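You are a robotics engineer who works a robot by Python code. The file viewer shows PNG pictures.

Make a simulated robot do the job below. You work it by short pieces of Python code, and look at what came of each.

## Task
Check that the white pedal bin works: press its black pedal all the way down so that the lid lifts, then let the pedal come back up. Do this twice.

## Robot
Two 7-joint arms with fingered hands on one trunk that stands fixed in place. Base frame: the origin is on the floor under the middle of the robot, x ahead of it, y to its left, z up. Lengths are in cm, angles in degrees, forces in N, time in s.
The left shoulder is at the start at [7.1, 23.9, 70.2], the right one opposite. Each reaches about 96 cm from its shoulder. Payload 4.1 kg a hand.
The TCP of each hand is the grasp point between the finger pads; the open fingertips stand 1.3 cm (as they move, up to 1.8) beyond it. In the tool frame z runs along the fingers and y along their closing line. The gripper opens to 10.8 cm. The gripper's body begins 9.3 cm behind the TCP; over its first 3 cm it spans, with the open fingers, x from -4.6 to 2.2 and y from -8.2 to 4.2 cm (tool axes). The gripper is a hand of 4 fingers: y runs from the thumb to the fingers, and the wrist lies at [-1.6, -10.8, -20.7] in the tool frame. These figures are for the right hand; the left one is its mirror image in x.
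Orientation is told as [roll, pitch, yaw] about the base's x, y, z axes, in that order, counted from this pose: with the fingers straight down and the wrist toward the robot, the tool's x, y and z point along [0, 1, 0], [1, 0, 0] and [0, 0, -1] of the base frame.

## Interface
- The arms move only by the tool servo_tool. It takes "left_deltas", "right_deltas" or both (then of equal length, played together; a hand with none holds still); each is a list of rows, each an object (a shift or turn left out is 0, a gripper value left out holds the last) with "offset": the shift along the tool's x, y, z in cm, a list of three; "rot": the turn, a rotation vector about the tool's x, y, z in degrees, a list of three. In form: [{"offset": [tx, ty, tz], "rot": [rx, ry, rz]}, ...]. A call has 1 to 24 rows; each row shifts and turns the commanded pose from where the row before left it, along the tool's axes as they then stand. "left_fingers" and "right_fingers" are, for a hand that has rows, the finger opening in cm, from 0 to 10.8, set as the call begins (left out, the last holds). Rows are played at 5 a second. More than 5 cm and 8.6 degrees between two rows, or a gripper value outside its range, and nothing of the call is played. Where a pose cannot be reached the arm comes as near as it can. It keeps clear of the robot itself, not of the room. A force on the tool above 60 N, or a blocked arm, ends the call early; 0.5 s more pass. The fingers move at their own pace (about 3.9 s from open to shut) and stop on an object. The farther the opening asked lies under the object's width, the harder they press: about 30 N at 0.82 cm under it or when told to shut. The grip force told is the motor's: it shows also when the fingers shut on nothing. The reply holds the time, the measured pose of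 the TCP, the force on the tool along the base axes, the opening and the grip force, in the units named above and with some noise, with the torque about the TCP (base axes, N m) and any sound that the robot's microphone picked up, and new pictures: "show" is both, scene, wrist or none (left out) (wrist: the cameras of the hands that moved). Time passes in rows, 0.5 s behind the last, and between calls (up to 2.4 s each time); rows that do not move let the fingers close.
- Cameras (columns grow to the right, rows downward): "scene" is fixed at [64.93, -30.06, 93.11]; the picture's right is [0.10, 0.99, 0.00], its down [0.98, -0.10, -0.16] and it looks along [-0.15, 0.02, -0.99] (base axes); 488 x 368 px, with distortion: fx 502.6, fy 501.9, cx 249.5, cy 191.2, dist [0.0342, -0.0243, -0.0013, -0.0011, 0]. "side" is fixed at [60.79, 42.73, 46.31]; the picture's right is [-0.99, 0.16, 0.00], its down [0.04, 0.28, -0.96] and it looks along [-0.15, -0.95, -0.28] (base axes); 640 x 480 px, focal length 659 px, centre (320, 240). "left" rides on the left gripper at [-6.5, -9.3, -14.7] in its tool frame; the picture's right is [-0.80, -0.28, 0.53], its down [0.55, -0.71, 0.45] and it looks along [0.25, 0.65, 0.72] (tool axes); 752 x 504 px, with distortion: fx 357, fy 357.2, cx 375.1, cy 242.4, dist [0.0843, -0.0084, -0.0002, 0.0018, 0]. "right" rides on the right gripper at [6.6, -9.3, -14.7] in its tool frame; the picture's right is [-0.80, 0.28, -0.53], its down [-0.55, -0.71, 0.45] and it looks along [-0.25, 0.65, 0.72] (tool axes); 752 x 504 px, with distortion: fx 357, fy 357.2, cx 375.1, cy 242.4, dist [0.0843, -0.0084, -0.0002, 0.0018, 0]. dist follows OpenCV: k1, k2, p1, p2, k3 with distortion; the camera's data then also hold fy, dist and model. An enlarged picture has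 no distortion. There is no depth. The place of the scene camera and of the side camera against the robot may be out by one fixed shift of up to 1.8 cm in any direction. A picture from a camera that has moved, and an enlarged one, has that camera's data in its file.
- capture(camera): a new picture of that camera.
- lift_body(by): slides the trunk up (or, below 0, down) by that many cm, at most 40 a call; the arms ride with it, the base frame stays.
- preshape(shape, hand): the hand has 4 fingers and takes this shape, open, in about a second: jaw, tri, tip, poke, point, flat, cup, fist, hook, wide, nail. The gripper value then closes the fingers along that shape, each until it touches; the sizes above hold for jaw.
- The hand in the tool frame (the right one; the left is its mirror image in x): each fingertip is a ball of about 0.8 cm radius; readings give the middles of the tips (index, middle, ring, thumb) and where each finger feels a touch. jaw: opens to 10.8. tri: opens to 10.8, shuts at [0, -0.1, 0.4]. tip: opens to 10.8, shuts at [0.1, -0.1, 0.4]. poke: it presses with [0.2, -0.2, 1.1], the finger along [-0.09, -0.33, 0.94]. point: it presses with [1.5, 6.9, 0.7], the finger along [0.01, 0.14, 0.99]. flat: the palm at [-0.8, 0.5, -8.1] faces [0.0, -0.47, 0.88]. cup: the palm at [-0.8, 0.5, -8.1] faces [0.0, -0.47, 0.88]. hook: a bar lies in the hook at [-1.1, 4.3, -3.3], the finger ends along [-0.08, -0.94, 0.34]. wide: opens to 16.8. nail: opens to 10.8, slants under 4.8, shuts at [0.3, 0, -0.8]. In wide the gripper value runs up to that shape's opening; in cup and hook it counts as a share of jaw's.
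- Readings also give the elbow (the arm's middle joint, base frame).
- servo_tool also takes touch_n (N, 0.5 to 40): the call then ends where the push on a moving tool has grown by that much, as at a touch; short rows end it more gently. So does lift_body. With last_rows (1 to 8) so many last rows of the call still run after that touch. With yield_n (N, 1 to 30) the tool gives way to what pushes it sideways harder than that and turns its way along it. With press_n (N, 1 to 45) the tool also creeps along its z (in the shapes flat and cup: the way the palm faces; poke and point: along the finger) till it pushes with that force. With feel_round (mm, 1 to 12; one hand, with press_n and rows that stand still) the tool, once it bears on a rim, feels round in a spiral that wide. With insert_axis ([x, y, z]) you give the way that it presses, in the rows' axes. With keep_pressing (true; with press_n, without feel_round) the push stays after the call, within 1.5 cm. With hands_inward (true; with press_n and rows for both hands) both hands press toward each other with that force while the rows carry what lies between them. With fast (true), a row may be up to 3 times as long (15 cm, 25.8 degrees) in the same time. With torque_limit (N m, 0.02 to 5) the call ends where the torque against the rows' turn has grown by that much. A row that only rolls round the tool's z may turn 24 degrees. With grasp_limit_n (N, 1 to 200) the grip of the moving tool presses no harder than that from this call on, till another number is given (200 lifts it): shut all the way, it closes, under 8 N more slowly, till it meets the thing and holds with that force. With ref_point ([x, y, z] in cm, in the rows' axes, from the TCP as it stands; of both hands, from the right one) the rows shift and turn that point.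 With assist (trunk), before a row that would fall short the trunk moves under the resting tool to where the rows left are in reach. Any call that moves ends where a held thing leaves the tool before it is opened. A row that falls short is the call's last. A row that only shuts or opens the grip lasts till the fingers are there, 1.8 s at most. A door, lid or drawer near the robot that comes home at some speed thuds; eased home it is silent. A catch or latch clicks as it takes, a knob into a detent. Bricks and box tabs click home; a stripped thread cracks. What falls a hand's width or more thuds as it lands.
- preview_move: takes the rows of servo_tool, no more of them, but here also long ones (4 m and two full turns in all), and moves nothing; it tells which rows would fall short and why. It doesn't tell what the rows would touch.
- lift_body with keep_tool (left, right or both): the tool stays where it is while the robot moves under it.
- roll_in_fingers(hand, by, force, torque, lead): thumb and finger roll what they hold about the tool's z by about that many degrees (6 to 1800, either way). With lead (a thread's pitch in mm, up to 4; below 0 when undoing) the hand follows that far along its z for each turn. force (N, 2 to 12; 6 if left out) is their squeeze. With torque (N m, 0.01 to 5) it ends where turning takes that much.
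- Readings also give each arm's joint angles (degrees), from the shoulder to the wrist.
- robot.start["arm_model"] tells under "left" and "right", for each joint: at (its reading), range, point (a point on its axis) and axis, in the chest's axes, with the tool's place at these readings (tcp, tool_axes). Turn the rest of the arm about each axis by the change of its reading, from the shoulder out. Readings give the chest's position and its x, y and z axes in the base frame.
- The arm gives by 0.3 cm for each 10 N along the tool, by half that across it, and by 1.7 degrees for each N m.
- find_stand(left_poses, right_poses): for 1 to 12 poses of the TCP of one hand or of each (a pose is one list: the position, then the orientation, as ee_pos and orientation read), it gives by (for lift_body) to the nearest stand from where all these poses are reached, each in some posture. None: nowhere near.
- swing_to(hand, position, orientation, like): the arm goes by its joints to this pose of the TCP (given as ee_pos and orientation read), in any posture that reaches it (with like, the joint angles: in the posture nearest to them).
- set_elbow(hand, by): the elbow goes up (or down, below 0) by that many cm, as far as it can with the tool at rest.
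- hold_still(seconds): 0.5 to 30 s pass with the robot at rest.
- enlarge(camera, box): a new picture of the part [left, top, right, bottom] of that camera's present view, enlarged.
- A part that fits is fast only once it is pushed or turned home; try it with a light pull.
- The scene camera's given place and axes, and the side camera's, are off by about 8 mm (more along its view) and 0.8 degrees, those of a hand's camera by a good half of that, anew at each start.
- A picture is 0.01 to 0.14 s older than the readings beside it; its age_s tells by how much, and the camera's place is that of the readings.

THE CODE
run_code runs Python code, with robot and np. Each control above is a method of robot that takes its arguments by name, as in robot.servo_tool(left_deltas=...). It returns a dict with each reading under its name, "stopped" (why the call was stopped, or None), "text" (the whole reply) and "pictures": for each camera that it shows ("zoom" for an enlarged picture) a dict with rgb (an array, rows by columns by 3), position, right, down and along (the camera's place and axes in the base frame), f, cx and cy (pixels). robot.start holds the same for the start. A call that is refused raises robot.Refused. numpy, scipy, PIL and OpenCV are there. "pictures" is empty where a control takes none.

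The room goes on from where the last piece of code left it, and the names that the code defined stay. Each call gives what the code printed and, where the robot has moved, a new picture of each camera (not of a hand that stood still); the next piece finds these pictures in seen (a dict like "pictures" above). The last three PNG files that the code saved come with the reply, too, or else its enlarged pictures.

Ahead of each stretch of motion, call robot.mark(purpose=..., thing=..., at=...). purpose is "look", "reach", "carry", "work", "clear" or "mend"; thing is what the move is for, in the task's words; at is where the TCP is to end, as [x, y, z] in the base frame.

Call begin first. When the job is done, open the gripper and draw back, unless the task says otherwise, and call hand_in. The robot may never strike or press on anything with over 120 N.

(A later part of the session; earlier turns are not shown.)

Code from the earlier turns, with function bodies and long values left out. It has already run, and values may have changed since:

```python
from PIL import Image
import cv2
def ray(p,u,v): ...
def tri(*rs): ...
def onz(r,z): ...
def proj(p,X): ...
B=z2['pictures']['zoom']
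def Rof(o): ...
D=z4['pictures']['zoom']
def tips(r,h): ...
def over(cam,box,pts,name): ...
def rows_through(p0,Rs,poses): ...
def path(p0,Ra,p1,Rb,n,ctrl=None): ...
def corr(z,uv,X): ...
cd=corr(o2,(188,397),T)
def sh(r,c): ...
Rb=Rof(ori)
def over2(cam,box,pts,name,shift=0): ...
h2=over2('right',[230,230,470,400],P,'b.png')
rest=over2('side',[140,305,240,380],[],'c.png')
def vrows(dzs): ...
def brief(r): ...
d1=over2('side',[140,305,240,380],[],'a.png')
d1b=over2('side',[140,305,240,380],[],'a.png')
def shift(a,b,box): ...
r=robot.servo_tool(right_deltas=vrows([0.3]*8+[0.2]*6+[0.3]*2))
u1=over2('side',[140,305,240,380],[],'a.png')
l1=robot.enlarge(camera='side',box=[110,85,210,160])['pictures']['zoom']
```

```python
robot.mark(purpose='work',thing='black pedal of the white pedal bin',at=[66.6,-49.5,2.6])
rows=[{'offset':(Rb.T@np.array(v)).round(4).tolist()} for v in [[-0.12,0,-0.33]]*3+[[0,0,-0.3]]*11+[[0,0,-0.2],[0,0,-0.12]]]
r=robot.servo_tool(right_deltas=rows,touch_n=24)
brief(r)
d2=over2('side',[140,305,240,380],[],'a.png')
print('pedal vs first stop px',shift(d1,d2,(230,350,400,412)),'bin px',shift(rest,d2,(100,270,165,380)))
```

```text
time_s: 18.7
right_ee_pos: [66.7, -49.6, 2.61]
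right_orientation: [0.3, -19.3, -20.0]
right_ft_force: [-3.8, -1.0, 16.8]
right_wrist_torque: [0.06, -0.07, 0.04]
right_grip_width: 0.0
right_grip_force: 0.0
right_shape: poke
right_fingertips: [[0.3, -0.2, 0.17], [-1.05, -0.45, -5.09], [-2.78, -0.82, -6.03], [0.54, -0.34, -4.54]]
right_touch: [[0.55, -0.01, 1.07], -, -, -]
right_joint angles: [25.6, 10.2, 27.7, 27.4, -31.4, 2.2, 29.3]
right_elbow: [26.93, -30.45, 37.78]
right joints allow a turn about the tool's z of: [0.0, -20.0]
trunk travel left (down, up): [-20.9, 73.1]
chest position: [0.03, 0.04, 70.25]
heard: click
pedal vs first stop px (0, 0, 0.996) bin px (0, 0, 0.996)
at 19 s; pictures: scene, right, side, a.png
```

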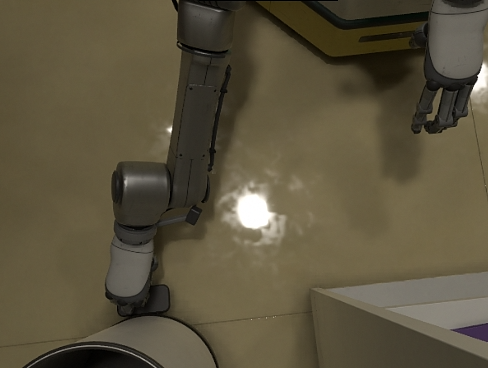

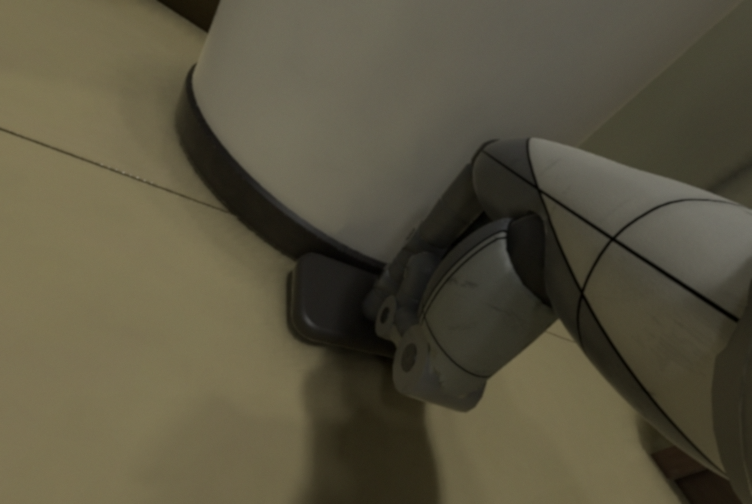

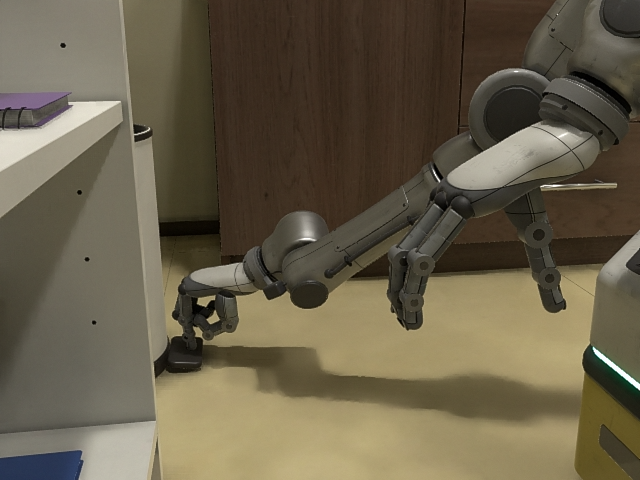

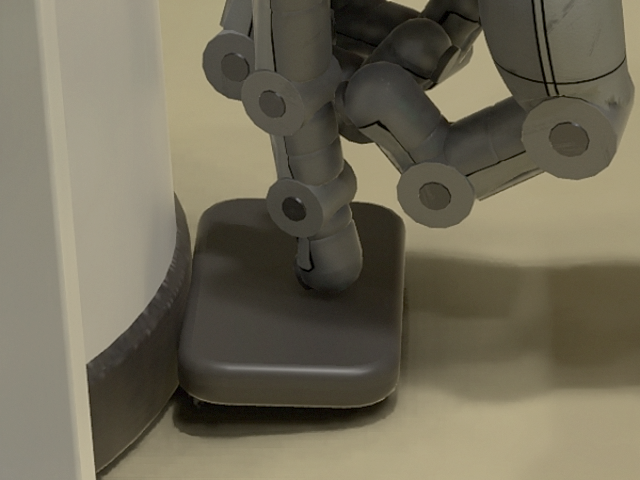

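```python
robot.mark(purpose='work',thing='black pedal of the white pedal bin (let it come back up)',at=[66.4,-49.5,5.9])
r=robot.servo_tool(right_deltas=vrows([0.3]*7+[0.2]*3+[0.1]*4+[0.07]*10))
brief(r)
end=np.array([50,-47,19.])
robot.mark(purpose='clear',thing='white pedal bin',at=end.tolist())
p0=np.array(r['right_ee_pos']);Ra=Rof(r['right_orientation'])
rows=rows_through(p0,Ra,path(p0,Ra,end,Rof([0,-8,-10]),10,ctrl=p0+[-2,0,8]))
r=robot.servo_tool(right_deltas=rows)
brief(r)
r=robot.preshape(shape='jaw',hand='right')
brief(r)
u2=over2('side',[140,305,240,380],[],'a.png')
l2=robot.enlarge(camera='side',box=[110,85,210,160])['pictures']['zoom'];Image.fromarray(l2['rgb']).save('b.png')
print('pedal px',shift(rest,u2,(230,240,400,300)),'bin px',shift(rest,u2,(100,270,165,380)),'lid px',shift(D,l2,(200,200,390,285)))
```

```text
time_s: 24.0
right_ee_pos: [66.37, -49.43, 5.76]
right_orientation: [0.3, -18.7, -19.9]
right_ft_force: [-0.2, -0.7, 0.1]
right_wrist_torque: [0.01, 0.0, -0.02]
right_grip_width: 0.0
right_grip_force: 0.0
right_shape: poke
right_fingertips: [[0.24, 0.05, 0.37], [-1.05, -0.45, -5.09], [-2.78, -0.82, -6.03], [0.54, -0.34, -4.54]]
right_joint angles: [16.8, 14.6, 6.7, 45.0, -23.5, -10.3, 41.6]
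right_elbow: [21.89, -33.24, 35.92]
right joints allow a turn about the tool's z of: [10.0, -60.0]
trunk travel left (down, up): [-20.9, 73.1]
chest position: [0.25, -0.14, 70.24]
heard: thud
time_s: 26.5
right_ee_pos: [49.81, -46.94, 18.98]
right_orientation: [-0.3, -8.2, -9.9]
right_ft_force: [-0.1, 0.0, 0.7]
right_wrist_torque: [0.0, 0.02, -0.05]
right_grip_width: 0.0
right_grip_force: 0.1
right_shape: poke
right_fingertips: [[0.24, 0.05, 0.37], [-1.05, -0.45, -5.09], [-2.78, -0.82, -6.03], [0.54, -0.34, -4.54]]
right_joint angles: [-11.5, 43.4, -15.0, 106.8, 8.0, -44.7, 43.2]
right_elbow: [2.59, -49.25, 41.84]
right joints allow a turn about the tool's z of: [220.0, -50.0]
trunk travel left (down, up): [-20.9, 73.1]
chest position: [0.29, -0.15, 70.14]
time_s: 27.4
right_ee_pos: [49.85, -46.95, 18.98]
right_orientation: [-0.3, -8.1, -9.9]
right_ft_force: [-0.4, -0.3, -0.2]
right_wrist_torque: [-0.01, -0.02, 0.02]
right_grip_width: 10.31
right_grip_force: 0.1
right_shape: jaw
right_fingertips: [[0.72, 5.49, 0.57], [-0.98, 5.85, 0.35], [-2.88, 5.75, 0.19], [-0.77, -5.78, 0.3]]
right_joint angles: [-11.4, 43.4, -15.1, 106.8, 8.0, -44.7, 43.2]
right_elbow: [2.58, -49.8, 41.82]
trunk travel left (down, up): [-20.9, 73.1]
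chest position: [0.29, -0.15, 70.14]
pedal px (0, 0, 0.83) bin px (0, 0, 0.999) lid px (0, 0, 0.999)
at 27 s; pictures: scene, right, side, a.png, b.png
```

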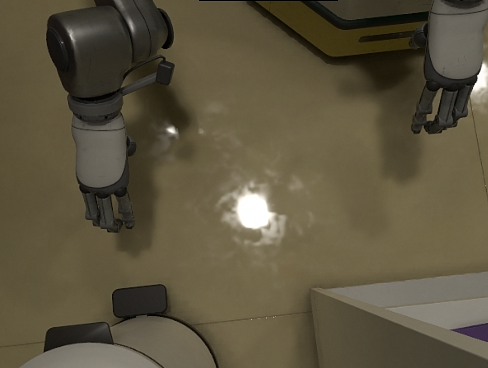

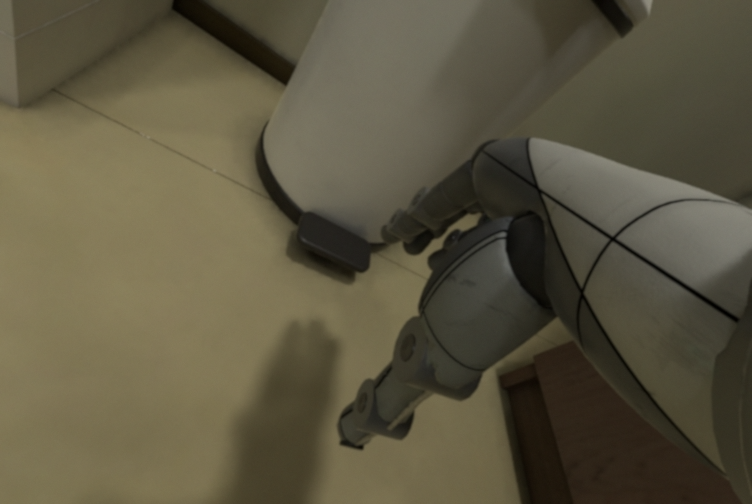

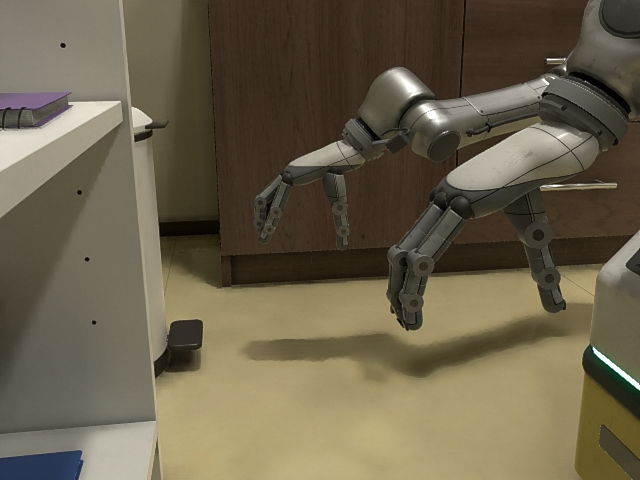

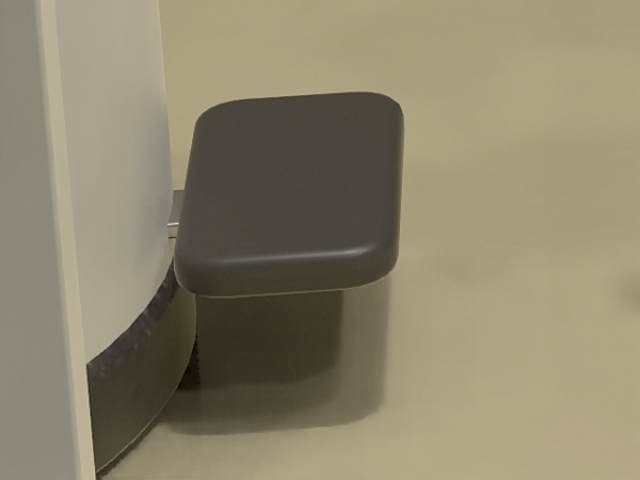

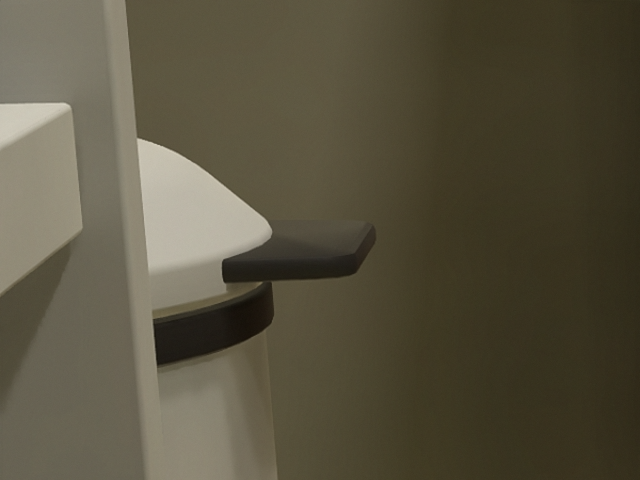

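Request:
hand_in()

```text
Handed in.
```

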